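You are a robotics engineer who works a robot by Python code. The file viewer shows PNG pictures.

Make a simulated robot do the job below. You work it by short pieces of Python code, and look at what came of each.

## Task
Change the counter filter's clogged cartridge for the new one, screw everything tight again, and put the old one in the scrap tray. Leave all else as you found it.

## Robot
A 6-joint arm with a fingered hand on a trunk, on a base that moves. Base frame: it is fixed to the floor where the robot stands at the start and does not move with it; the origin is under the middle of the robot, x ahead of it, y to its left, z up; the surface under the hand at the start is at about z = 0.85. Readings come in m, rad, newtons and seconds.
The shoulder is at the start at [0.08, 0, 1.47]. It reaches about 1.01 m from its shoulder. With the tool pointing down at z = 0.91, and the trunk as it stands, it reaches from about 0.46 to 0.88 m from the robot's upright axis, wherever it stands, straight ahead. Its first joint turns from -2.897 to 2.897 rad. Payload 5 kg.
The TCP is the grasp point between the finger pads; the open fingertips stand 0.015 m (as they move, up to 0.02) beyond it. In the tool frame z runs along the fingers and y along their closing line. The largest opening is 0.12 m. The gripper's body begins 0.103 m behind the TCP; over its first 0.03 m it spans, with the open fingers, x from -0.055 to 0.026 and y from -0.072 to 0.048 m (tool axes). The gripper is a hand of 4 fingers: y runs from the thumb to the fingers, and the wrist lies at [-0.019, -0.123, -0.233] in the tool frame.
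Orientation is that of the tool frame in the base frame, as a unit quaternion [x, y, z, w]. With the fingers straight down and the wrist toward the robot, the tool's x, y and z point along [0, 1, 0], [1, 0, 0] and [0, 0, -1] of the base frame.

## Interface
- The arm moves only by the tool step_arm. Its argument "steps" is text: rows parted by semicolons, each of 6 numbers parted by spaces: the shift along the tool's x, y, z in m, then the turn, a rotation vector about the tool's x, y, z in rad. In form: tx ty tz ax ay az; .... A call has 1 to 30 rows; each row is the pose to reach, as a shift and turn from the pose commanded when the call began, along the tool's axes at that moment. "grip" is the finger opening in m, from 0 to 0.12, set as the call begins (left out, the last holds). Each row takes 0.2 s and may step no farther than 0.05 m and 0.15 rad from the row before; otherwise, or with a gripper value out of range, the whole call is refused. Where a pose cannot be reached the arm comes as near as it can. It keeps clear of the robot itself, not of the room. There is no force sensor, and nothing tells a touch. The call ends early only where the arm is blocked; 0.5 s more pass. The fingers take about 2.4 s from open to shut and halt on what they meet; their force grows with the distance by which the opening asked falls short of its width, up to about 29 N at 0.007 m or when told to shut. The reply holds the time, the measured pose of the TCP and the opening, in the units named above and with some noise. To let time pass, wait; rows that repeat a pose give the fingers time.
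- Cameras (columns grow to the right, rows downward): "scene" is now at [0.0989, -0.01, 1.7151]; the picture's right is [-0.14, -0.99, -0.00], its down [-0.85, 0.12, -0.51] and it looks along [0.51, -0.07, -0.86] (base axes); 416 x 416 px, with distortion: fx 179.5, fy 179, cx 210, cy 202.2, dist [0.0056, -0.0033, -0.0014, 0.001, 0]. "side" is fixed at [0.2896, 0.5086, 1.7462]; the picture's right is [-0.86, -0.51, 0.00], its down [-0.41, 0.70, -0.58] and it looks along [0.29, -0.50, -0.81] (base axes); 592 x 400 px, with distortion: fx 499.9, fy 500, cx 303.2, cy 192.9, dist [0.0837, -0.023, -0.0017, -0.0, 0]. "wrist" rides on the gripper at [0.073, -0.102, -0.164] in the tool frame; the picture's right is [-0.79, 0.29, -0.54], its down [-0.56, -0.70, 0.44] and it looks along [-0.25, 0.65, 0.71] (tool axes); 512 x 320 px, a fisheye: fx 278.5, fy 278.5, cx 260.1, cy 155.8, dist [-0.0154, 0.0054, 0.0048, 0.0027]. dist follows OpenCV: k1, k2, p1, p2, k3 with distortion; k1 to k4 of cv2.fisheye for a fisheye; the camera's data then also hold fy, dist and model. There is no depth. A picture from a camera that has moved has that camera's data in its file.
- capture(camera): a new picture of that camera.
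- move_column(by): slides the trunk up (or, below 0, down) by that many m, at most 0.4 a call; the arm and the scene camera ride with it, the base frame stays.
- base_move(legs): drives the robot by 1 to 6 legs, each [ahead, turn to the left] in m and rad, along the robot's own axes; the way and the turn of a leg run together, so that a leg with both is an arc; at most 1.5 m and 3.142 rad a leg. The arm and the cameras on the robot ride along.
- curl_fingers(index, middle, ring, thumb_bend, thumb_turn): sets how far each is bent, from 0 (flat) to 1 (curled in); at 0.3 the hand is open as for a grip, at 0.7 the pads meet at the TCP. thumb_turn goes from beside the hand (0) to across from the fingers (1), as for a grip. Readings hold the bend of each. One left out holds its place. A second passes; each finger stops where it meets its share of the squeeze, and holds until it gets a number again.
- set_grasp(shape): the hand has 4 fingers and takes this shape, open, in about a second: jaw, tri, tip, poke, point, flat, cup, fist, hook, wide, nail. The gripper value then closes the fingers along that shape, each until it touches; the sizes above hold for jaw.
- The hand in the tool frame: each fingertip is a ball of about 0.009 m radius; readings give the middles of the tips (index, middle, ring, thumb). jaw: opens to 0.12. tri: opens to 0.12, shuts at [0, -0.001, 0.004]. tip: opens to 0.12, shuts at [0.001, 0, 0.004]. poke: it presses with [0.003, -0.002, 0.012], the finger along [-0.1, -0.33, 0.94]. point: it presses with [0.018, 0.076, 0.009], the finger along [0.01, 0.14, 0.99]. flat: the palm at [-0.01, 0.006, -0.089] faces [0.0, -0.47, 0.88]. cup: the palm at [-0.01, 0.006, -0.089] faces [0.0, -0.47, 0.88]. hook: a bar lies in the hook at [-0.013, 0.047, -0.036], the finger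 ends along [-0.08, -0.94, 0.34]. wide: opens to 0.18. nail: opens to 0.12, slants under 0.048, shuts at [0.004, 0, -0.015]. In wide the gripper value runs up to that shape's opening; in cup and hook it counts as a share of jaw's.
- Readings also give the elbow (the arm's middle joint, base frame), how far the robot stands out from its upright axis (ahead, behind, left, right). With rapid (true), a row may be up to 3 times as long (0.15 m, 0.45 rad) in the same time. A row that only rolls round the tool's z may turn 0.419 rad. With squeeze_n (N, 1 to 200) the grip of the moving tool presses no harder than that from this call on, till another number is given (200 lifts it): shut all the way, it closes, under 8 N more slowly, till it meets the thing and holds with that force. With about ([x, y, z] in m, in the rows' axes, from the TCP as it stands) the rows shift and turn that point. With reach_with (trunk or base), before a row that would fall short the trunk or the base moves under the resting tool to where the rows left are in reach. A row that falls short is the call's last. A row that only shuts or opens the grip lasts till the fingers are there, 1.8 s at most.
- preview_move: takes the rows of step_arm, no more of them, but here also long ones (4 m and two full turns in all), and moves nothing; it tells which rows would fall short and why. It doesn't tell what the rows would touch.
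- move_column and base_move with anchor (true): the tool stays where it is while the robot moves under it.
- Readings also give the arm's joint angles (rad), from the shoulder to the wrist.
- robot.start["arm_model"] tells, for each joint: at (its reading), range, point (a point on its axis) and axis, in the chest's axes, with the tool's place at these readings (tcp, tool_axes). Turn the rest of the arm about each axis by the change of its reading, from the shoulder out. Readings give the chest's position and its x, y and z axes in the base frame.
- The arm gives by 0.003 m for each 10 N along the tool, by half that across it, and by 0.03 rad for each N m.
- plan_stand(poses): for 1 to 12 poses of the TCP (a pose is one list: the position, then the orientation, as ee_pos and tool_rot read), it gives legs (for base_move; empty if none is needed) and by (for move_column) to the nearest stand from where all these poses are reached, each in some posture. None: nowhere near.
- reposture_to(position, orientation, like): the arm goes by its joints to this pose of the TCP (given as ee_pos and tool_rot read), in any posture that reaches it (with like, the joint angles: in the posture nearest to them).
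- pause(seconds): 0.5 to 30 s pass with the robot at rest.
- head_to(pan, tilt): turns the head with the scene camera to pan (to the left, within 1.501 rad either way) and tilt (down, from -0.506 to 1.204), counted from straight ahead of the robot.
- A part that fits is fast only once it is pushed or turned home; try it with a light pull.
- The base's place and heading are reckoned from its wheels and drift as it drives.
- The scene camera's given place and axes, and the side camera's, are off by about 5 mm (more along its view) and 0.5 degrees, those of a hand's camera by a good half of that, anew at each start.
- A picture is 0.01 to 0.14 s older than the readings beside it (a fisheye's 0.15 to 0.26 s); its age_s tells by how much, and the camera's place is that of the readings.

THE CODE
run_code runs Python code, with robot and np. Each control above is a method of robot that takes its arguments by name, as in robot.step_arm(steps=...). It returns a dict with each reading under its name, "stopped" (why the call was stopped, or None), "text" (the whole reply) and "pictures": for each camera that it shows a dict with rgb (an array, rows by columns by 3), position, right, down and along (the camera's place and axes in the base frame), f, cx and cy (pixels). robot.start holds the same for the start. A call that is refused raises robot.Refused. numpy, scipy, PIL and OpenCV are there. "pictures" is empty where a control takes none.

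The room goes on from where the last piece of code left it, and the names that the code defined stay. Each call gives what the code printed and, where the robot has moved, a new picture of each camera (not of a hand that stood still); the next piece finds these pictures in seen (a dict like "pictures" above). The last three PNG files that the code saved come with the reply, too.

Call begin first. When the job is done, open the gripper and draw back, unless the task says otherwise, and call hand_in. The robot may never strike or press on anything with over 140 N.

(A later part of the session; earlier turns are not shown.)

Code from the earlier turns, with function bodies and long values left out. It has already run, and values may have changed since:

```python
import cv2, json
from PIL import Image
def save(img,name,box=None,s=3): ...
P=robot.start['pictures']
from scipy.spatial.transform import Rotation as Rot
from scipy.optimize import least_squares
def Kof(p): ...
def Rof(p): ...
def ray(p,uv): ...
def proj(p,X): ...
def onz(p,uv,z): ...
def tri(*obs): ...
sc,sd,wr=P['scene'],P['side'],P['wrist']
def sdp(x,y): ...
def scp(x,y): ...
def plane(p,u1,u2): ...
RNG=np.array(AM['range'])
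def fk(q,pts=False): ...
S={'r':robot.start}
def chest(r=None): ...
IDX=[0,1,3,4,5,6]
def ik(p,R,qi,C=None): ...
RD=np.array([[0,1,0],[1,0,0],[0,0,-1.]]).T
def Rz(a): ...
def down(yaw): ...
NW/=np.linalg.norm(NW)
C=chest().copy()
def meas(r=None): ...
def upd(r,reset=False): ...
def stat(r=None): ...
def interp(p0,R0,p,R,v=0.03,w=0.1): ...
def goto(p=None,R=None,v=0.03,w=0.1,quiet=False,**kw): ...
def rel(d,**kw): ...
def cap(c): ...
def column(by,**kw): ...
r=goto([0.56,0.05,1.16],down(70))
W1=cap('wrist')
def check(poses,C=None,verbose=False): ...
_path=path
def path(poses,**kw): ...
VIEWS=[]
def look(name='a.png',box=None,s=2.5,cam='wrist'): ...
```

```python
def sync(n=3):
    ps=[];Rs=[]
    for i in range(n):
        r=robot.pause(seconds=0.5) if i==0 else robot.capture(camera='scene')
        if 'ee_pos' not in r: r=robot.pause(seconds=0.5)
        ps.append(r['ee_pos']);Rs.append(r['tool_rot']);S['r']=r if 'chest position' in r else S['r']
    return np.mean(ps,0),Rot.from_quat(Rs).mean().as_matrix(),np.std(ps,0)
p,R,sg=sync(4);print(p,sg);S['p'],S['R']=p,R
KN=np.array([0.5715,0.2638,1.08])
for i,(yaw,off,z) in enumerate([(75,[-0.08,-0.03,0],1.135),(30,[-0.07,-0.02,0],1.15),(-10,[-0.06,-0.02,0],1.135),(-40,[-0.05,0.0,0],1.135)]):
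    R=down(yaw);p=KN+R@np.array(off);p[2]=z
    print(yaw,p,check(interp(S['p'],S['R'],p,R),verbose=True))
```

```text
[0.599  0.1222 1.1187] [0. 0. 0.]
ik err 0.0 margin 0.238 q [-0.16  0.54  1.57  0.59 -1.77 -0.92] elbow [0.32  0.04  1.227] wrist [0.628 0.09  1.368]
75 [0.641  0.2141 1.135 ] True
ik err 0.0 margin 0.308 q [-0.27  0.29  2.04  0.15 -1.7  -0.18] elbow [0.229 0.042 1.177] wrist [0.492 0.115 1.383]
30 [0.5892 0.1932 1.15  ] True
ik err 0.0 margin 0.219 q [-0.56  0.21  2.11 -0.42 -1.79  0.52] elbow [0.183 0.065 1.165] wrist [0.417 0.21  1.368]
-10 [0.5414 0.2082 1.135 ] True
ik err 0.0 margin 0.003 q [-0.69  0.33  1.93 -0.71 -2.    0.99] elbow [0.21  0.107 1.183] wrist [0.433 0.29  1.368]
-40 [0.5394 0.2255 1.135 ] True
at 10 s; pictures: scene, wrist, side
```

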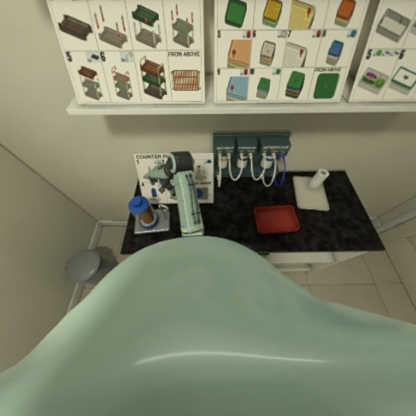

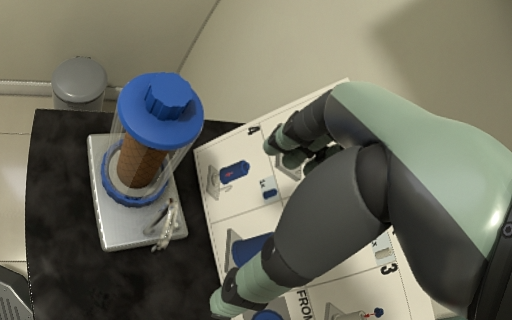

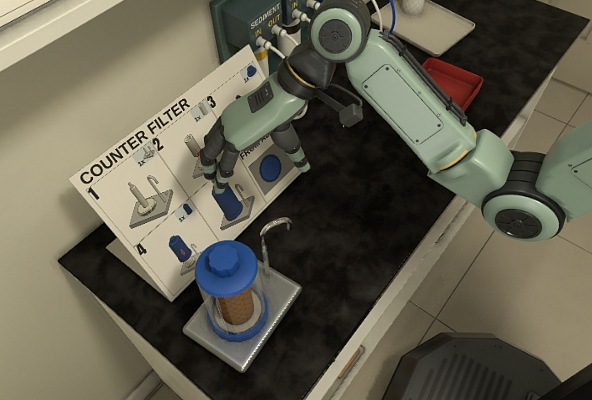

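```python
SIDES=[]
ims=[]
for i,(yaw,off,z) in enumerate([(75,[-0.07,-0.03,0],1.14),(30,[-0.07,-0.02,0],1.15),(-10,[-0.06,-0.02,0],1.135),(-35,[-0.05,0.0,0],1.135)]):
    R=down(yaw);p=KN+R@np.array(off);p[2]=z
    goto(p,R);w=look('a.png');ims.append(w['rgb'])
    s_=cap('side');s_['ee']=meas();SIDES.append(s_)
save(np.vstack([np.hstack(ims[:2]),np.hstack(ims[2:])]),'a.png',None,1.5)
for w in VIEWS:
    p,R=w['ee'];print(R.T@(w['position']-p),(R.T@Rof(w))[:,2])
```

```text
t 12.1 pos [0.6322 0.2166 1.1407] err mm [ 0.8 -0.1  0.7] rot err deg [-0.24 -0.08 -0.17] open 0.1194 q [-0.18  0.53  1.61  0.59 -1.79 -0.9 ] stopped None
t 14.9 pos [0.591  0.1921 1.1504] err mm [ 1.8 -1.1  0.4] rot err deg [-0.31 -0.08  0.1 ] open 0.1194 q [-0.27  0.3   2.04  0.15 -1.7  -0.19] stopped None
t 17.1 pos [0.5405 0.2083 1.1353] err mm [-0.9  0.1  0.3] rot err deg [-0.19 -0.31  0.18] open 0.1194 q [-0.56  0.21  2.12 -0.43 -1.78  0.52] stopped None
t 19.1 pos [0.5433 0.2219 1.1354] err mm [ 0.5 -0.9  0.4] rot err deg [-0.41 -0.21  0.18] open 0.1194 q [-0.67  0.31  1.95 -0.68 -1.96  0.92] stopped None
[ 0.0732 -0.1014 -0.1642] [-0.2486  0.6534  0.715 ]
[ 0.0721 -0.1023 -0.1651] [-0.2528  0.6528  0.7141]
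[ 0.0728 -0.1025 -0.1641] [-0.25    0.6531  0.7149]
[ 0.0746 -0.1021 -0.1626] [-0.251   0.6541  0.7135]
[ 0.0712 -0.1029 -0.1638] [-0.2535  0.6536  0.7131]
[ 0.0723 -0.1016 -0.1647] [-0.2503  0.6524  0.7154]
[ 0.0735 -0.102  -0.1642] [-0.2505  0.6535  0.7143]
at 20 s; pictures: scene, wrist, side, a.png
```

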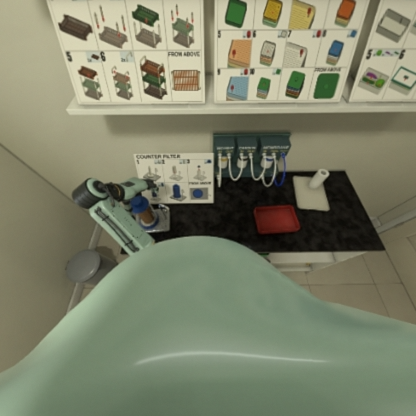

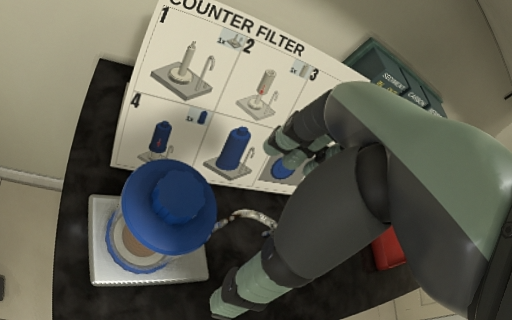

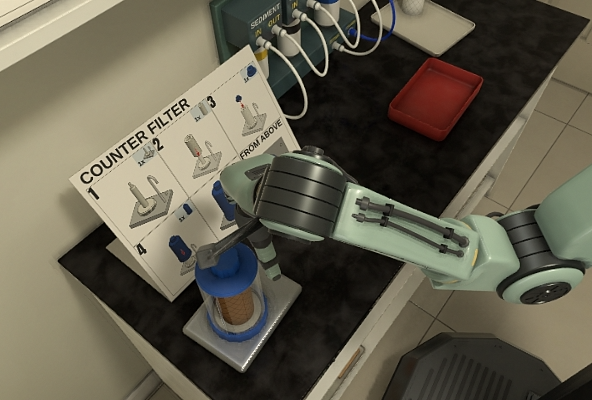

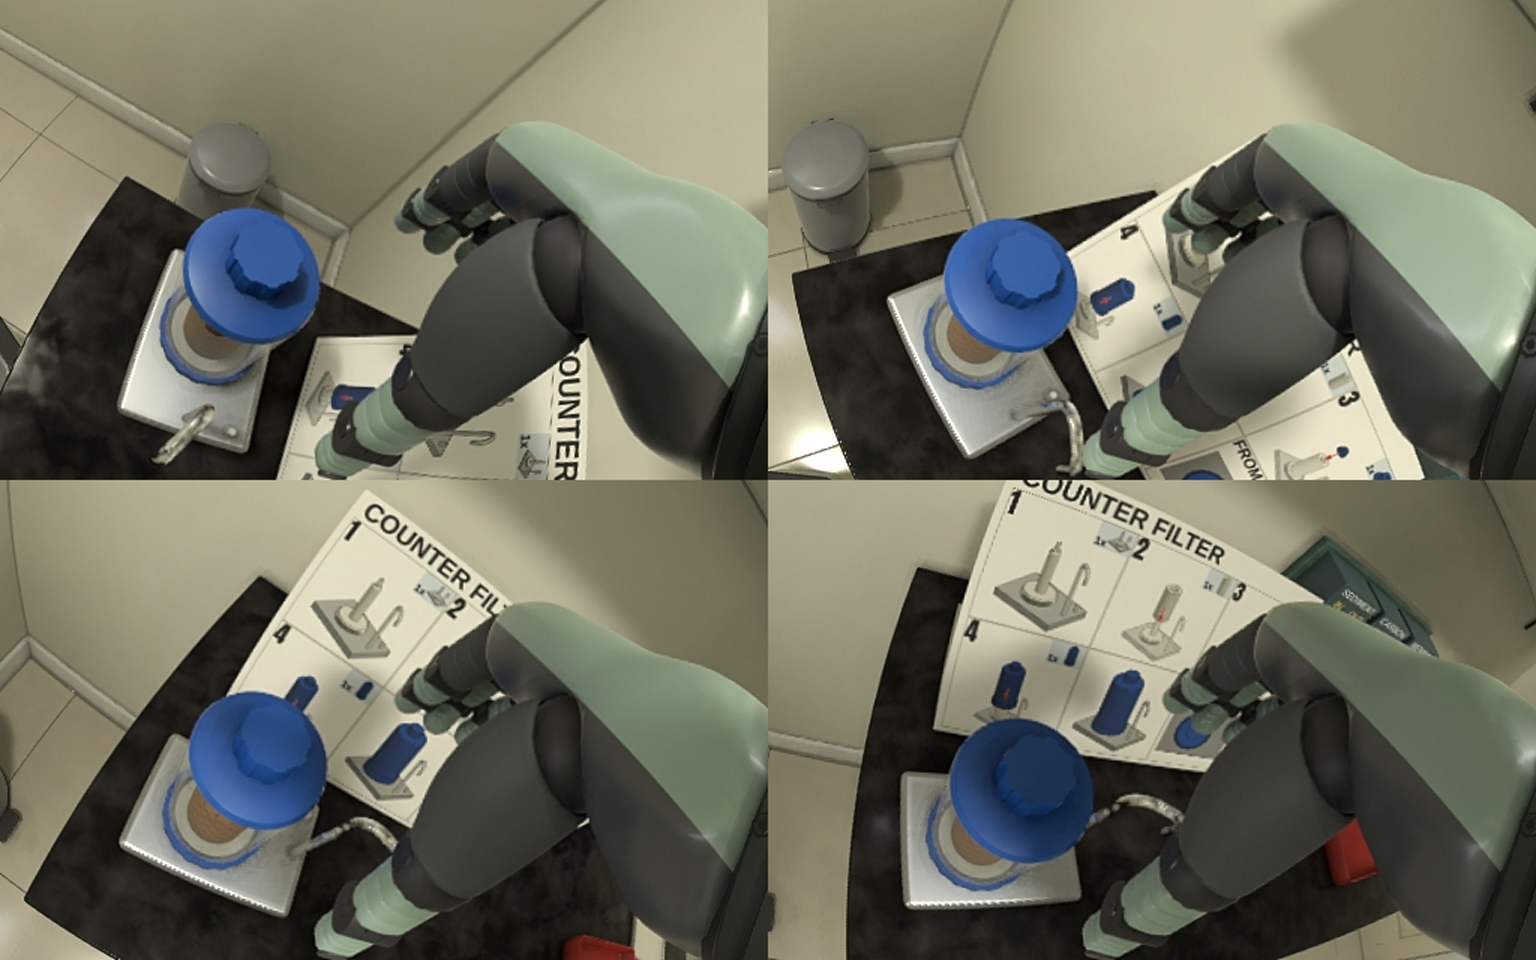

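```python
cTL=np.array([0.8347,0.2854,1.1322]);cTR=np.array([0.785,-0.13,1.1322]);cBR=np.array([0.648,-0.113,0.855])
ex=(cTR-cTL)/np.linalg.norm(cTR-cTL);ey=(cBR-cTR);ey-=ex*(ex@ey);ey/=np.linalg.norm(ey)
RES=0.0005
gx,gy=np.meshgrid(np.arange(-0.02,0.44,RES),np.arange(-0.02,0.33,RES))
G=cTL+gx[...,None]*ex+gy[...,None]*ey
def rect(p):
    uv=proj(p,G.reshape(-1,3)).reshape(G.shape[:2]+(2,)).astype(np.float32)
    return cv2.remap(p['rgb'],uv[...,0],uv[...,1],cv2.INTER_CUBIC),uv
W0=P['wrist']
ALL=[sd,W0]+VIEWS
RC=[rect(p) for p in ALL]
save(np.vstack([np.hstack([RC[3*j+i][0] for i in range(3)]) for j in range(3)]),'a.png',None,0.55)
```

```text
at 20 s; pictures: a.png
```

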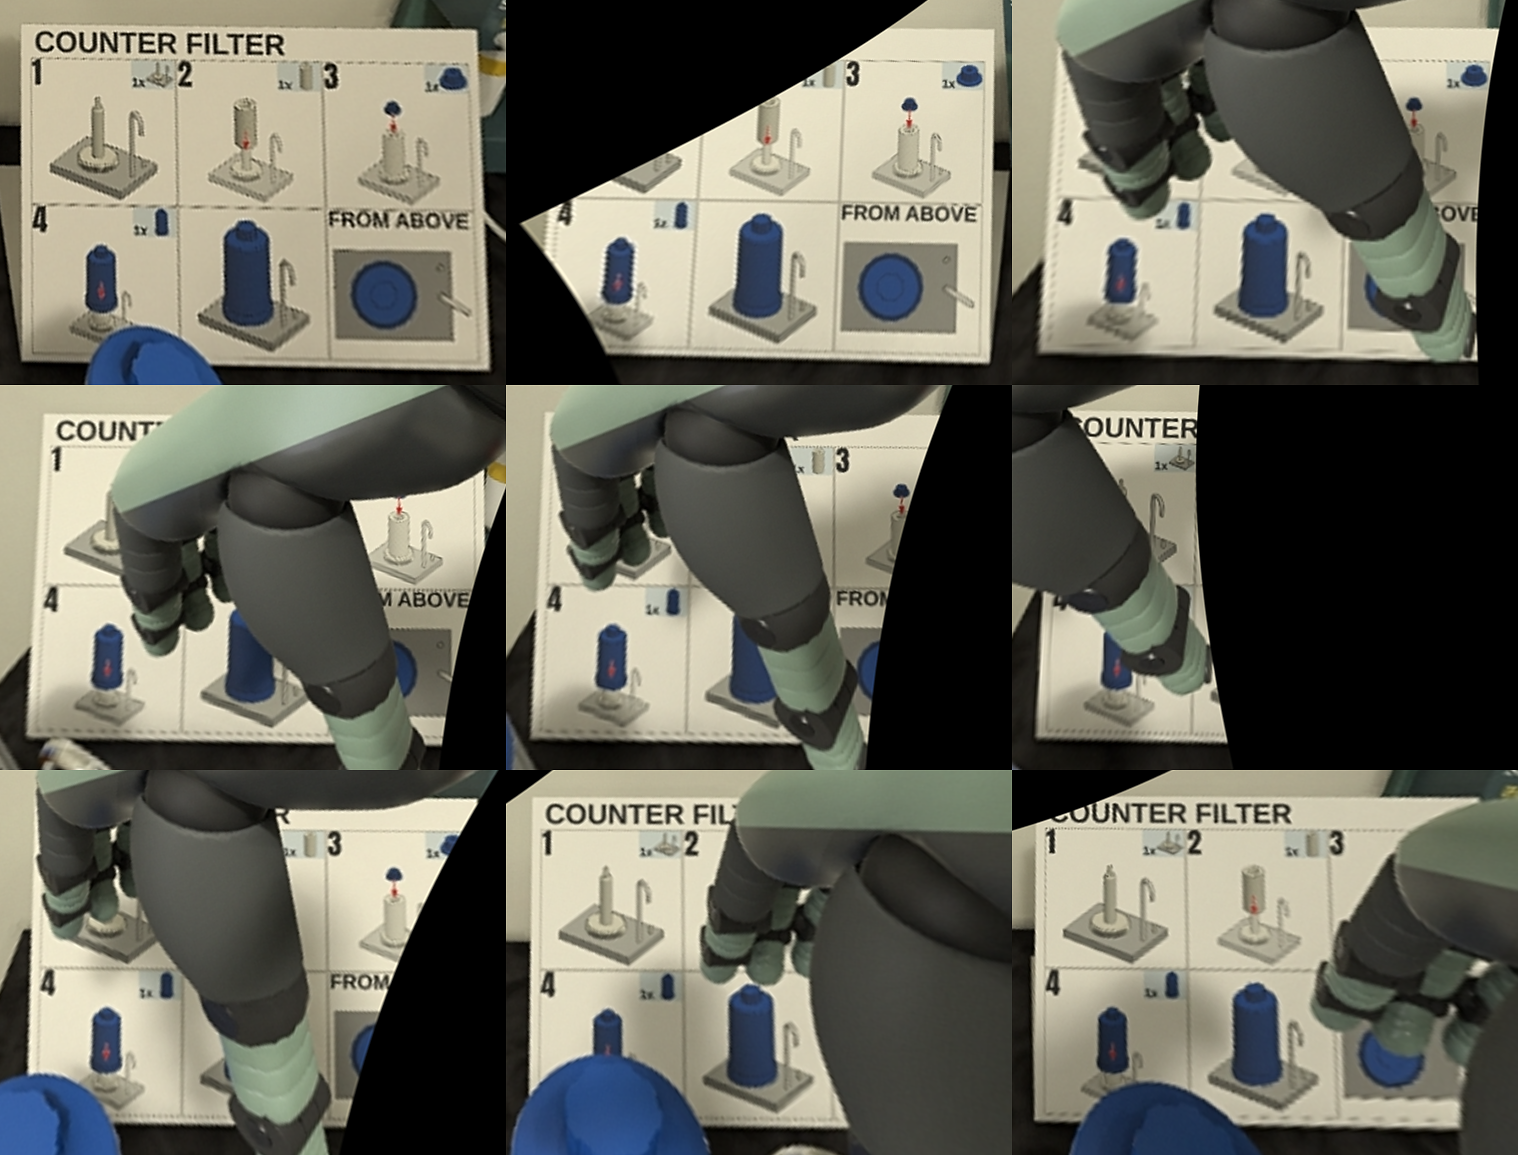

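```python
from scipy.ndimage import map_coordinates
def gray(a): return cv2.GaussianBlur(cv2.cvtColor(a,cv2.COLOR_RGB2GRAY).astype(np.float32),(0,0),1.2)
g0=gray(RC[0][0])
feat=cv2.goodFeaturesToTrack(g0,120,0.02,35)[:,0].astype(int)
feat=[f for f in feat if 45<f[0]<875 and 45<f[1]<650 and not(140<f[0]<430 and f[1]>570)]
OBS=[]
h=24;sr=32
for k,(x,y) in enumerate(feat):
    t=g0[y-h:y+h+1,x-h:x+h+1];o=[(0,RC[0][1][y,x])]
    for j in range(1,len(ALL)):
        g=cv2.copyMakeBorder(gray(RC[j][0]),60,60,60,60,cv2.BORDER_CONSTANT)
        m=cv2.matchTemplate(g[y+60-h-sr:y+60+h+sr+1,x+60-h-sr:x+60+h+sr+1],t,cv2.TM_CCOEFF_NORMED)
        _,mx,_,(a,b)=cv2.minMaxLoc(m)
        if mx>0.88 and 0<a<2*sr and 0<b<2*sr:
            da=.5*(m[b,a-1]-m[b,a+1])/(m[b,a-1]-2*mx+m[b,a+1]);db=.5*(m[b-1,a]-m[b+1,a])/(m[b-1,a]-2*mx+m[b+1,a])
            xx,yy=x+a-sr+da,y+b-sr+db
            o.append((j,np.array([map_coordinates(RC[j][1][...,c],[[yy],[xx]],order=1,mode='nearest')[0] for c in (0,1)])))
    if len(o)>=3: OBS.append((G[y,x],o))
print(len(OBS),np.bincount([j for _,o in OBS for j,_ in o]))
def blue_contour(p,center,up=4,thr=0.16):
    a=cv2.resize(p['rgb'],None,fx=up,fy=up,interpolation=cv2.INTER_CUBIC).astype(np.float32)
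    m=(((a[...,2]-a[...,0])>22)&((a[...,2]-a[...,0])/(a.sum(2)+20)>thr)).astype(np.uint8)
    cs,_=cv2.findContours(m,cv2.RETR_EXTERNAL,cv2.CHAIN_APPROX_NONE)
    u=proj(p,center)[0]*up
    c=max(cs,key=lambda c:cv2.pointPolygonTest(c,(float(u[0]),float(u[1])),True))
    return (c[:,0].astype(float)+.5)/up-.5
def rays(p,uv):
    pt=np.array(uv,float).reshape(-1,1,2)
    n=(cv2.fisheye.undistortPoints if p['model']=='fisheye' else cv2.undistortPoints)(pt,Kof(p),np.array(p['dist'],float))[:,0]
    d=np.c_[n,np.ones(len(n))];return d/np.linalg.norm(d,axis=1)[:,None]
def corr(p,x):
    q=dict(p);R=Rof(p);q['position']=p['position']+R@x[:3];R=R@Rot.from_rotvec(x[3:]).as_matrix()
    q['right'],q['down'],q['along']=R.T;return q
def sil(o,D,c,Rr,z0,z1,f=0.002):
    zs=np.linspace(z0-0.004,z1+0.004,25)
    t=(zs[None]-o[2])/D[:,2:3];X=o[None,None,:2]+t[...,None]*D[:,None,:2]-c
    r=np.linalg.norm(X,axis=2);a=r-(Rr-f);b=np.abs(zs-(z0+z1)/2)[None]-((z1-z0)/2-f)+0*a
    return (np.hypot(np.maximum(a,0),np.maximum(b,0))+np.minimum(np.maximum(a,b),0)-f).min(1)
CON={j:rays(ALL[j],blue_contour(ALL[j],[0.5715,0.2638,1.07])[::12]) for j in [0]+list(range(2,len(ALL)))}
nP=len(OBS)
def unpack(x): return x[:6],x[6:12],x[12:17],x[17:17+6*len(ALL)].reshape(-1,6),x[17+6*len(ALL):].reshape(-1,3)
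byv={j:[(k,uv) for k,(_,o) in enumerate(OBS) for jj,uv in o if jj==j] for j in range(len(ALL))}
def res(x):
    xw,xs,m,dv,X=unpack(x);out=[xw[:3]/0.003,xw[3:]/0.005,xs[:3]/0.005,xs[3:]/0.009,(dv[:,:3]/0.0004).ravel(),(dv[:,3:]/0.0012).ravel()]
    for j,p in enumerate(ALL):
        q=corr(p,(xs if j==0 else xw+dv[j]))
        if byv[j]: out.append(((proj(q,X[[k for k,_ in byv[j]]])-np.array([u for _,u in byv[j]]))/0.5).ravel())
        if j in CON: out.append(sil(q['position'],CON[j]@Rof(q).T,m[:2],*m[2:])/0.0006)
    return np.concatenate(out)
x0=np.r_[np.zeros(12),0.5715,0.2638,0.05,1.055,1.065,np.zeros(6*len(ALL)),np.array([g for g,_ in OBS]).ravel()]
s=least_squares(res,x0,loss='soft_l1',x_scale=0.001,max_nfev=15)
s=least_squares(res,s.x,loss='cauchy',x_scale=0.001,max_nfev=15)
XW,XS,M,DV,XP=unpack(s.x);print(XW,XS,M,DV,np.median(np.abs(s.fun)),sep='\n')
```

```text
86 [86 61 26 25 26 15 31 40 59]
[-0.0007 -0.0015 -0.0014  0.0016 -0.0064 -0.0032]
[ 0.0036  0.0012  0.0087  0.0048 -0.006  -0.0022]
[0.5773 0.2621 0.0726 1.0635 1.0635]
[[-0.      0.      0.     -0.     -0.      0.    ]
 [-0.0001  0.     -0.0001  0.0002 -0.0024  0.    ]
 [ 0.0001 -0.0001  0.003   0.005   0.0004 -0.    ]
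 [-0.     -0.0001  0.0001  0.003  -0.0003 -0.0004]
 [ 0.     -0.      0.      0.0002  0.0003  0.0004]
 [-0.     -0.003   0.0001  0.0001 -0.0002 -0.0003]
 [-0.0013  0.0001 -0.0011 -0.0011 -0.0001  0.0005]
 [ 0.0035  0.001  -0.0004 -0.0084  0.0004  0.    ]
 [ 0.0055  0.0063 -0.     -0.0001  0.0002 -0.0003]]
0.033113894020871726
at 20 s; pictures: none, as the robot has not moved
```

```python
def silp(o,D,c,prof):
    prof=np.array(prof);zs=np.concatenate([np.linspace(prof[i,1],prof[i+1,1],6) for i in range(len(prof)-1)]);Rs=np.concatenate([np.linspace(prof[i,0],prof[i+1,0],6) for i in range(len(prof)-1)])
    t=(zs[None]-o[2])/D[:,2:3];X=o[None,None,:2]+t[...,None]*D[:,None,:2]-c
    return (np.linalg.norm(X,axis=2)-Rs[None]).min(1)
def rob(r,c=1.5): return np.sign(r)*c*np.sqrt(np.log1p((r/c)**2))
def hprof(m): # Rdisc, z0,z1, Rknob, ztop
    return [(m[0],m[1]),(m[0],m[2]),(m[3],m[2]+0.001),(m[3],m[4])]
def unpack(x): return x[:6],x[6:12],x[12:19],x[19:19+6*len(ALL)].reshape(-1,6),x[19+6*len(ALL):].reshape(-1,3)
def res(x,c=1.5):
    xw,xs,m,dv,X=unpack(x);out=[xw[:3]/0.003,xw[3:]/0.005,xs[:3]/0.005,xs[3:]/0.009,(dv[:,:3]/0.0002).ravel(),(dv[:,3:]/0.0005).ravel()]
    for j,p in enumerate(ALL):
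        q=corr(p,(xs if j==0 else xw+dv[j]))
        if byv[j]: out.append(rob(((proj(q,X[[k for k,_ in byv[j]]])-np.array([u for _,u in byv[j]]))/0.5).ravel(),c))
        if j in CON: out.append(rob(silp(q['position'],CON[j]@Rof(q).T,m[:2],hprof(m[2:]))/0.0008,c))
    return np.concatenate(out)
x0=np.r_[np.zeros(12),0.5715,0.2638,0.05,1.055,1.063,0.022,1.088,np.zeros(6*len(ALL)),np.array([g for g,_ in OBS]).ravel()]
s=least_squares(res,x0,x_scale=0.001,max_nfev=10,args=(10,))
s=least_squares(res,s.x,x_scale=0.001,max_nfev=10)
XW,XS,M,DV,XP=unpack(s.x);print(XW,XS,M,DV*1000,np.median(np.abs(s.fun)),np.std(s.fun),sep='\n')
def fix(p): 
    if p['model']=='fisheye': return corr(p,XW)
    return corr(p,XS) if p['rgb'].shape[1]==592 else p
def circ(c,r,z,n=90):
    a=np.linspace(0,2*np.pi,n);return np.c_[c[0]+r*np.cos(a),c[1]+r*np.sin(a),np.full(n,z)]
def overlay(p,curves,box=None,s=4,fixed=False,col=(255,255,0),dots=True):
    q=p if fixed else fix(p);img=p['rgb'];box=box or (0,0,img.shape[1],img.shape[0])
    im=cv2.resize(img[box[1]:box[3],box[0]:box[2]],None,fx=s,fy=s,interpolation=cv2.INTER_CUBIC)
    for c in curves:
        uv=(proj(q,c)-np.array(box[:2])+.5)*s-.5
        for u in uv:
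            if np.all(np.abs(u)<5000): cv2.circle(im,(int(round(u[0])),int(round(u[1]))),1,col,-1)
    return im
def around(p,X,hw,hh=None):
    hh=hh or hw;u=proj(fix(p),X)[0];H,W=p['rgb'].shape[:2]
    x=int(np.clip(u[0]-hw,0,W-2*hw));y=int(np.clip(u[1]-hh,0,H-2*hh));return (x,y,x+2*hw,y+2*hh)
c=M[:2];cs=[circ(c,r,z,50) for r,z in hprof(M[2:])]+[circ(c,0.052,0.875,50),circ(c,0.052,0.892,50)]
ims=[overlay(p,cs,around(p,[*c,1.0],85),3) for p in [sd,VIEWS[1],VIEWS[2],VIEWS[3],VIEWS[4],VIEWS[6]]]
Image.fromarray(np.vstack([np.hstack(ims[:3]),np.hstack(ims[3:])])).save('a.png')
```

```text
[ 0.0017 -0.0023  0.0012 -0.0045 -0.0026  0.0003]
[-0.0032 -0.0022  0.0038  0.0031 -0.0016  0.0014]
[0.5773 0.2596 0.0468 1.053  1.0578 0.0212 1.0876]
[[-0.      0.      0.     -0.     -0.      0.    ]
 [ 0.1412 -0.1182 -0.0788  0.3133 -0.0044  0.2272]
 [ 0.1257 -0.2562 -0.0327  0.7226  0.2376  0.3685]
 [-0.2665 -0.0076 -0.0364  0.131  -0.5104 -0.2697]
 [ 0.1638  0.2171  0.0044 -0.4184  0.416   0.0024]
 [ 0.2389  0.4587 -0.1008 -0.8755  0.4771 -0.6877]
 [-0.7507 -0.5151 -0.0631  0.9156 -1.3759  0.4357]
 [ 0.299  -0.0246  0.285  -0.2968  0.5385  0.1447]
 [ 0.0563  0.2358  0.0275 -0.5369  0.1959 -0.2184]]
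0.3145445665349337
0.9816391738179638
at 20 s; pictures: a.png
```

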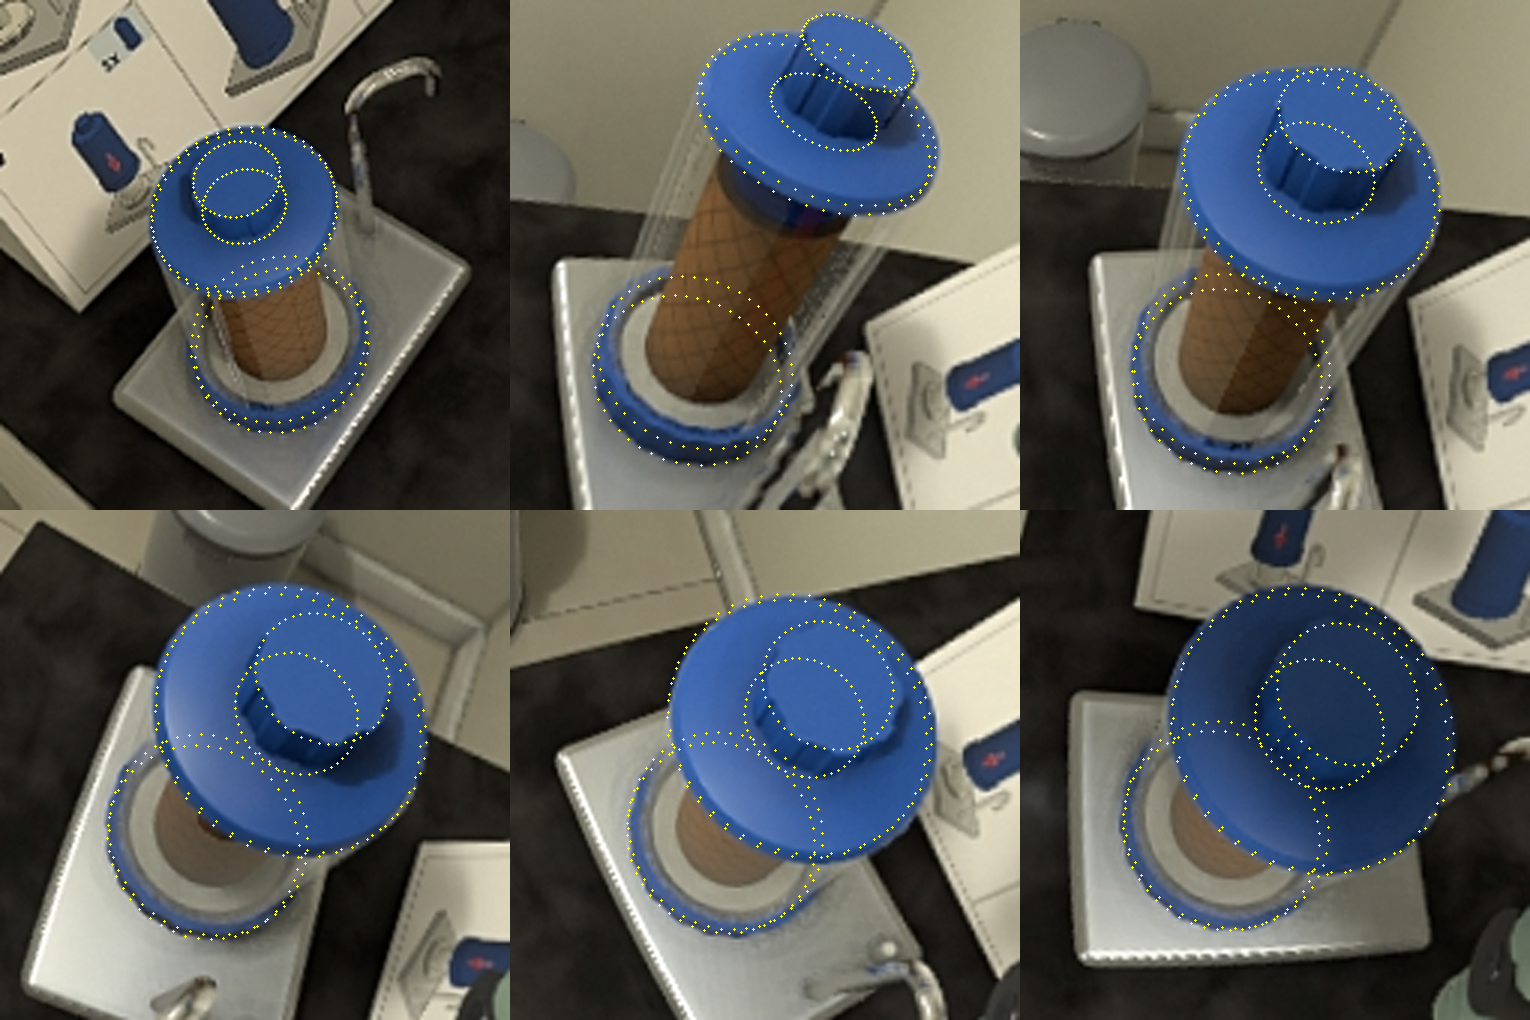

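```python
AX0=M[:2].copy();HM=M[2:].copy()
goto([0.56,0.12,1.15],down(0))
goto([0.56,0.0,1.15],down(0))
r=upd(robot.base_move(legs=[[-0.2,0]]),True);print(r['text'])
s1=cap('scene');save(s1['rgb'],'a.png',(100,110,416,290),4.5)
s2=cap('side');save(s2['rgb'],'b.png',(280,0,592,400),3)
```

```text
t 21.4 pos [0.5602 0.1181 1.1505] err mm [ 0.2 -1.9  0.5] rot err deg [-0.4  -0.08  0.08] open 0.1194 q [-0.27  0.18  2.21 -0.17 -1.76  0.18] stopped None
t 22.7 pos [ 0.5615 -0.0002  1.1511] err mm [ 1.5 -0.2  1.1] rot err deg [-0.16  0.    0.08] open 0.1195 q [ 0.05  0.15  2.25  0.03 -1.76 -0.04] stopped None
time_s: 25.0
ee_pos: [0.3624, 0.0019, 1.15]
tool_rot: [0.706, 0.708, -0.001, 0.001]
opening: 0.1195
shape: jaw
bend: [0.3, 0.3, 0.3, 0.3, 0.97]
fingertips: [[0.008, 0.0671, 0.0045], [-0.0133, 0.0696, 0.0061], [-0.0368, 0.0685, -0.0002], [0.0003, -0.0699, 0.0013]]
joint angles: [0.052, 0.155, 0.0, 2.248, 0.03, -1.758, -0.038]
elbow: [-0.0197, -0.0039, 1.1601]
trunk travel left (down, up): [-0.834, 0.006]
robot x, y, heading: [-0.1976, 0.0003, 0.008]
stands out: [0.654, 0.296, 0.338, 0.338]
chest position: [-0.1974, -0.0004, 1.5549]
chest axes: [[1.0, 0.0033, -0.0007], [-0.0033, 1.0, 0.0], [0.0007, 0.0, 1.0]]
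head pan, tilt: [-0.141, 1.033]
at 25 s; pictures: scene, wrist, side, a.png, b.png
```

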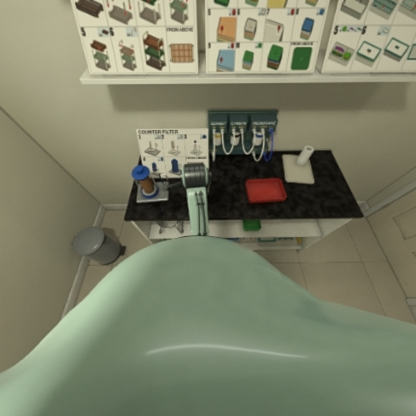

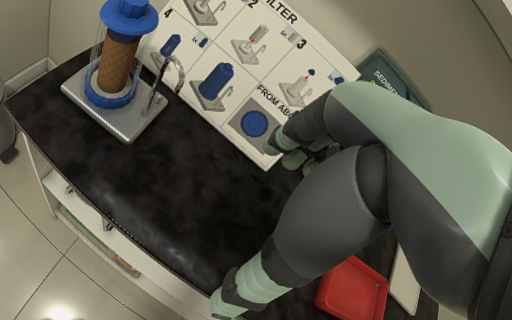

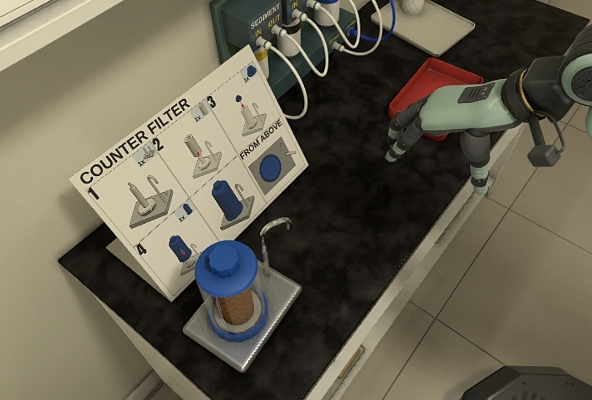

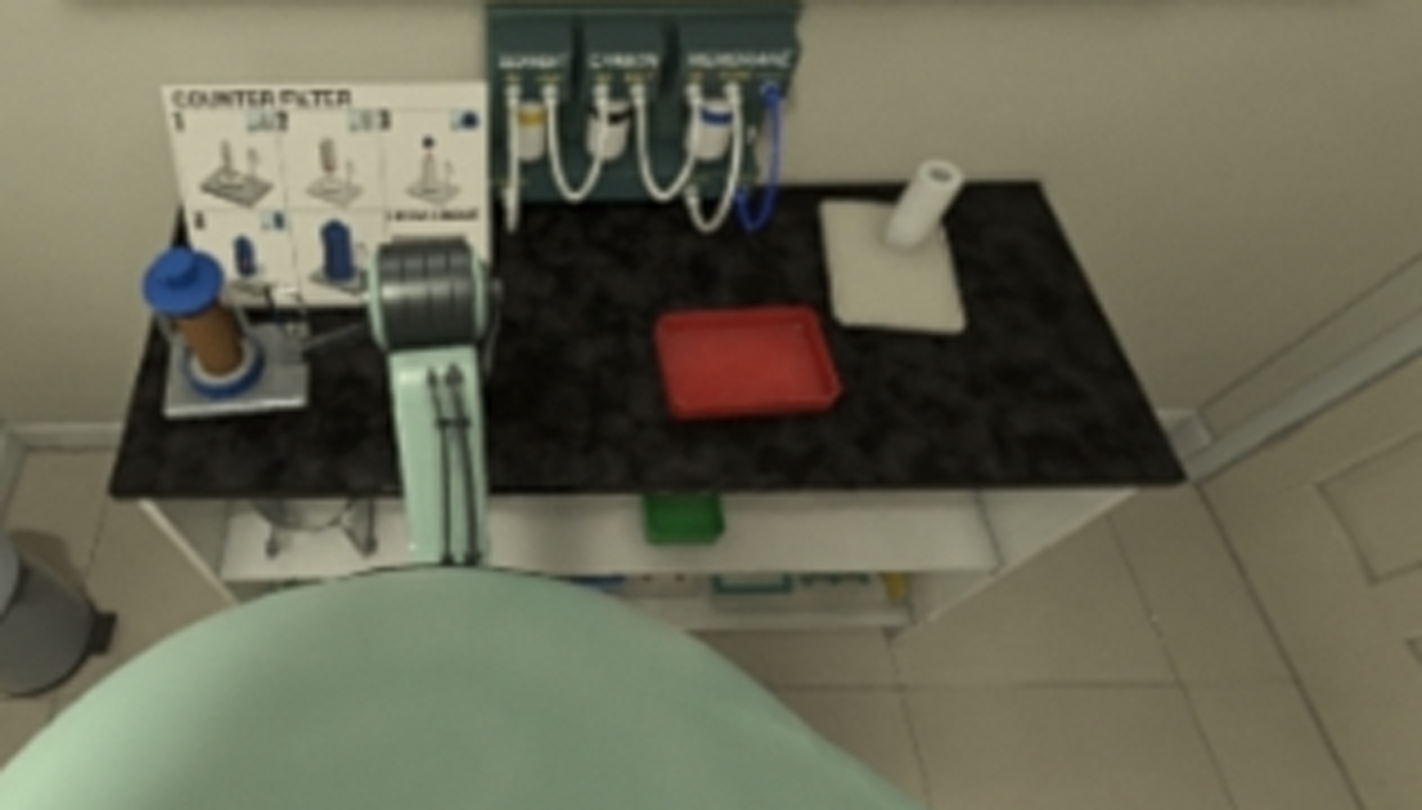

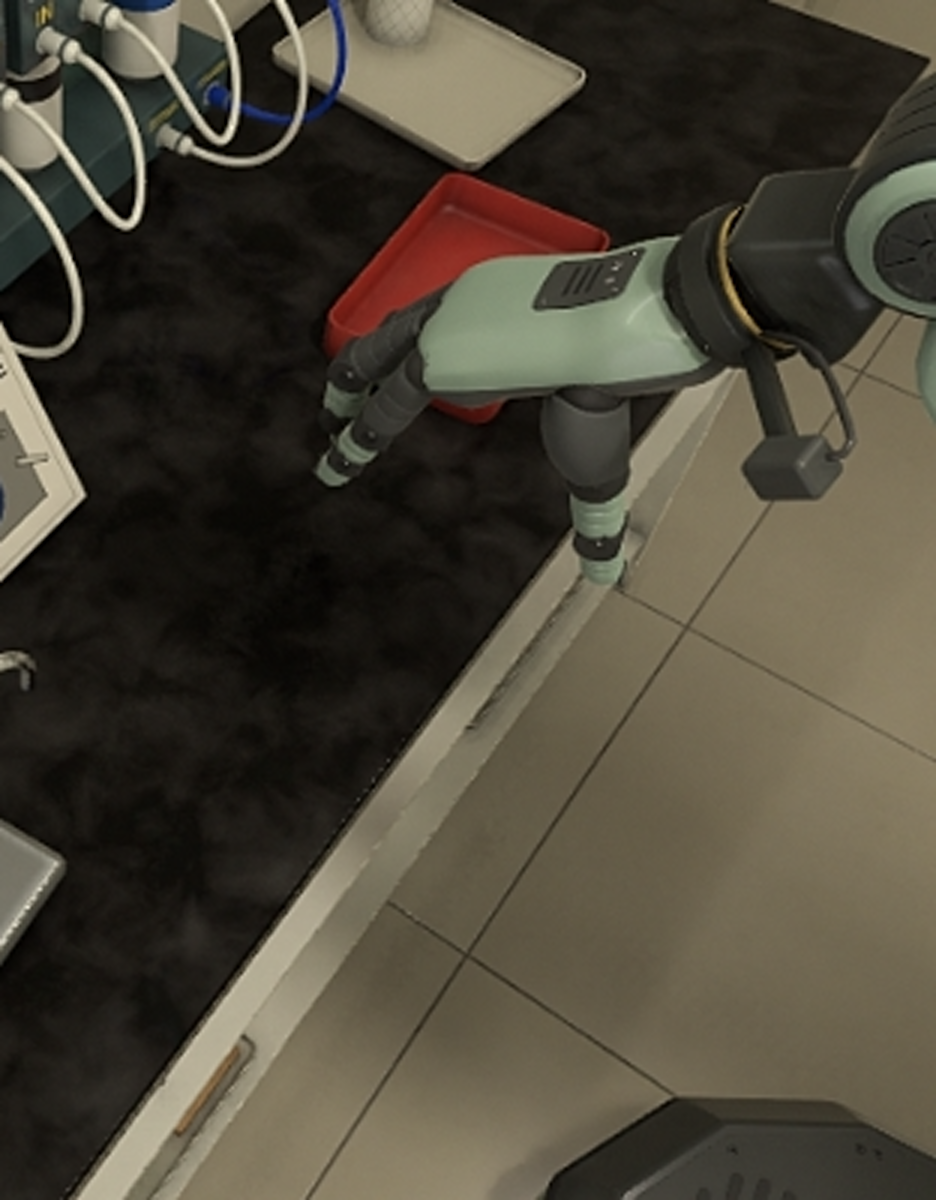

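```python
f2=fix(s2)
print('cart near bottom edge',onz(f2,(280+402/3,45/3),0.853), 'left',onz(f2,(280+368/3,25/3),0.853),'right',onz(f2,(280+430/3,22/3),0.853))
print('cart top',tri((sc,scp(928,249)),(s1,(100+940/4.5,110+175/4.5))))
for u in [(275,50),(472,168),(585,75)]: print('white tray',onz(f2,(280+u[0]/3,u[1]/3),0.858))
for u in [(388,105),(432,57),(483,79),(440,133)]: print('red tray',onz(fix(sd),u,0.885))
TW=np.array([-NW[1],NW[0],0])
def Cat(n,t,hd,z):
    C=np.eye(4);C[:3,:3]=Rz(hd);C[:3,3]=NW*n+TW*t+[0,0,z];return C
def yawrange(p,C):
    sh=C[:3,:3]@[0.08,0,0]+C[:3,3];az=np.degrees(np.arctan2(p[1]-sh[1],p[0]-sh[0]));hd=np.degrees(np.arctan2(C[1,0],C[0,0]));ok=[]
    for dy in range(-120,121,10):
        q,e=ik(np.array(p),down(az+dy),[-np.radians(az-hd),.6,0,1.5,dy/100,-1.6,-dy/70],C)
        if e<1e-4: ok.append(dy)
    return round(az),round(np.hypot(p[1]-sh[1],p[0]-sh[0]),3),(min(ok),max(ok),len(ok)) if ok else None
for t in (-0.22,-0.26,-0.3):
    print('t',t)
    for z in (1.555,1.45):
        C=Cat(0.01,t,-7,z)
        print(' chest',z,'knob',yawrange([*AX0,1.07],C),'hi',yawrange([*AX0,1.27],C),'cart',yawrange([*AX0,1.0],C))
    for z in (1.4,1.3): print(' chest',z,'new',yawrange([0.70,-0.78,0.97],Cat(0.01,t,-7,z)))
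```

```text
cart near bottom edge [ 0.6638 -0.7547  0.853 ] left [ 0.7052 -0.7678  0.853 ] right [ 0.6547 -0.8013  0.853 ]
cart top (array([ 0.6772, -0.7458,  0.999 ]), [0.0014, 0.0014])
white tray [ 0.764  -0.6814  0.858 ]
white tray [ 0.5365 -0.6134  0.858 ]
white tray [ 0.4952 -0.7872  0.858 ]
red tray [ 0.5641 -0.3543  0.885 ]
red tray [ 0.5395 -0.569   0.885 ]
red tray [ 0.3987 -0.5525  0.885 ]
red tray [ 0.4229 -0.3309  0.885 ]
t -0.22
 chest 1.555 knob (43, np.float64(0.71), (-90, 70, 17)) hi (43, np.float64(0.71), (-80, 90, 18)) cart (43, np.float64(0.71), (-70, 60, 14))
 chest 1.45 knob (43, np.float64(0.71), (-100, 80, 19)) hi (43, np.float64(0.71), (-60, 90, 16)) cart (43, np.float64(0.71), (-90, 70, 17))
 chest 1.4 new (-41, np.float64(0.843), (-20, 0, 3))
 chest 1.3 new (-41, np.float64(0.843), (-40, 20, 7))
t -0.26
 chest 1.555 knob (45, np.float64(0.742), (-70, 60, 14)) hi (45, np.float64(0.742), (-90, 70, 17)) cart (45, np.float64(0.742), (-60, 40, 11))
 chest 1.45 knob (45, np.float64(0.742), (-90, 70, 17)) hi (45, np.float64(0.742), (-90, 70, 17)) cart (45, np.float64(0.742), (-80, 60, 15))
 chest 1.4 new (-38, np.float64(0.821), (-40, 20, 7))
 chest 1.3 new (-38, np.float64(0.821), (-50, 30, 9))
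t -0.3
 chest 1.555 knob (47, np.float64(0.774), (-60, 40, 11)) hi (47, np.float64(0.774), (-80, 60, 15)) cart (47, np.float64(0.774), (-40, 20, 7))
 chest 1.45 knob (47, np.float64(0.774), (-70, 50, 13)) hi (47, np.float64(0.774), (-80, 60, 15)) cart (47, np.float64(0.774), (-60, 50, 12))
 chest 1.4 new (-36, np.float64(0.801), (-50, 30, 9))
 chest 1.3 new (-36, np.float64(0.801), (-60, 40, 11))
at 25 s; pictures: none, as the robot has not moved
```

```python
r=upd(robot.base_move(legs=[[0,np.radians(-72.6)],[0.238,0],[0,np.radians(65)]]),True);print(r['stopped'],r['robot x, y, heading'])
b=np.array(r['robot x, y, heading']);n=NW[:2]@b[:2];print(n,TW[:2]@b[:2])
r=upd(robot.base_move(legs=[[0.0-n,0]]),True);print(r['text'])
```

```text
None [-0.1249, -0.2242, -0.118]
-0.0958907121652527 -0.23805592057422278
time_s: 35.7
ee_pos: [0.5291, -0.2996, 1.1516]
tool_rot: [0.747, 0.665, -0.002, 0.002]
opening: 0.1195
shape: jaw
bend: [0.3, 0.3, 0.3, 0.3, 0.97]
fingertips: [[0.008, 0.0671, 0.0045], [-0.0133, 0.0696, 0.0061], [-0.0368, 0.0685, -0.0002], [0.0003, -0.0699, 0.0013]]
joint angles: [0.052, 0.155, 0.0, 2.25, 0.03, -1.758, -0.038]
elbow: [0.1506, -0.2612, 1.1585]
trunk travel left (down, up): [-0.834, 0.006]
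robot x, y, heading: [-0.0273, -0.2333, -0.118]
stands out: [0.652, 0.296, 0.338, 0.338]
chest position: [-0.0291, -0.2326, 1.5548]
chest axes: [[0.993, -0.1179, 0.0007], [0.1179, 0.993, 0.0], [-0.0007, 0.0001, 1.0]]
head pan, tilt: [-0.141, 1.033]
at 36 s; pictures: scene, wrist, side
```

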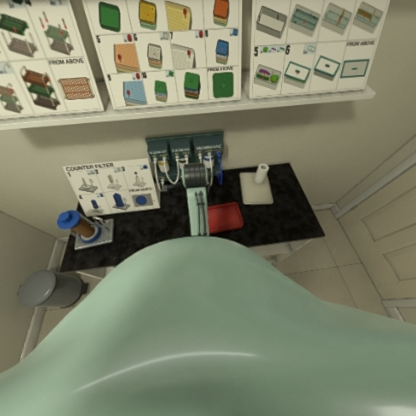

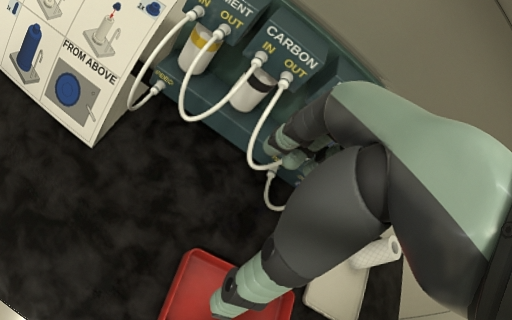

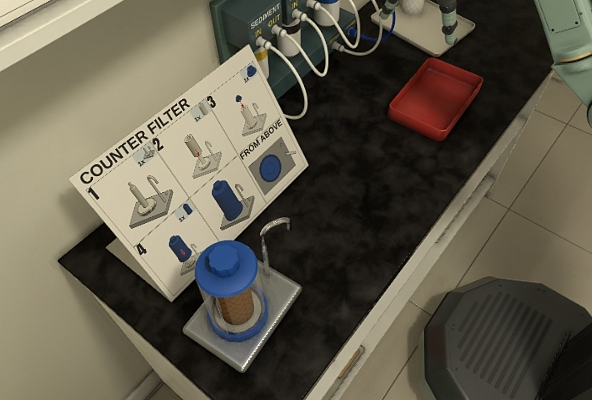

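```python
r=upd(robot.set_grasp(shape='tri'));print(r['fingertips'],r['bend'],r['opening'])
KN=np.array([*AX0,1.08]);N0=len(VIEWS)
goto([0.56,0.0,1.16],down(25))
ims=[]
for i,(yaw,off,z) in enumerate([(45,[-0.07,-0.08,0],1.125),(95,[-0.06,-0.03,0],1.135),(60,[-0.04,-0.01,0],1.13),(20,[-0.04,-0.01,0],1.13),(-15,[-0.05,-0.02,0],1.135),(-35,[-0.03,-0.0,0],1.135)]):
    R=down(yaw);p=KN+R@np.array(off);p[2]=z
    goto(p,R);w=look('a.png');ims.append(w['rgb'])
save(np.vstack([np.hstack(ims[:3]),np.hstack(ims[3:])]),'a.png',None,1)
```

```text
[[0.011, 0.0679, 0.0032], [-0.0105, 0.0691, 0.0049], [-0.0329, -0.009, -0.0604], [0.0003, -0.0699, 0.0013]] [0.31, 0.3, 0.92, 0.3, 0.97] 0.1186
t 39.3 pos [ 0.5589 -0.0001  1.1592] err mm [-1.1 -0.1 -0.8] rot err deg [-0.32 -0.07 -0.19] open 0.1186 q [-0.52  0.33  2.01  0.01 -1.7  -0.02] stopped None
t 41.1 pos [0.5719 0.1554 1.1251] err mm [1.6 1.8 0.1] rot err deg [ 0.11 -0.04 -0.18] open 0.1186 q [-0.7   0.49  1.63  0.12 -1.48 -0.17] stopped None
t 43.8 pos [0.6406 0.2341 1.1355] err mm [ 0.9 -0.9  0.5] rot err deg [-0.13  0.34 -0.07] open 0.1186 q [-0.64  1.05  0.58  0.59 -1.36 -1.18] stopped None
t 46.2 pos [0.6087 0.2301 1.129 ] err mm [ 1.7 -0.9 -1. ] rot err deg [ 0.06  0.22 -0.02] open 0.1186 q [-0.73  0.71  1.25  0.26 -1.36 -0.41] stopped None
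t 48.4 pos [0.5829 0.2176 1.1302] err mm [ 1.3 -1.   0.2] rot err deg [-0.03  0.16 -0.21] open 0.1186 q [-0.88  0.6   1.45 -0.24 -1.45  0.37] stopped None
t 50.7 pos [0.5453 0.2168 1.1353] err mm [0.2 0.3 0.3] rot err deg [ 0.32 -0.04 -0.11] open 0.1186 q [-1.02  0.65  1.38 -0.59 -1.71  0.99] stopped None
t 52.4 pos [0.5603 0.2348 1.1353] err mm [ 0.2 -0.3  0.3] rot err deg [-0.15  0.05  0.03] open 0.1186 q [-1.05  0.83  1.02 -0.66 -1.78  1.37] stopped None
at 53 s; pictures: scene, wrist, side, a.png
```

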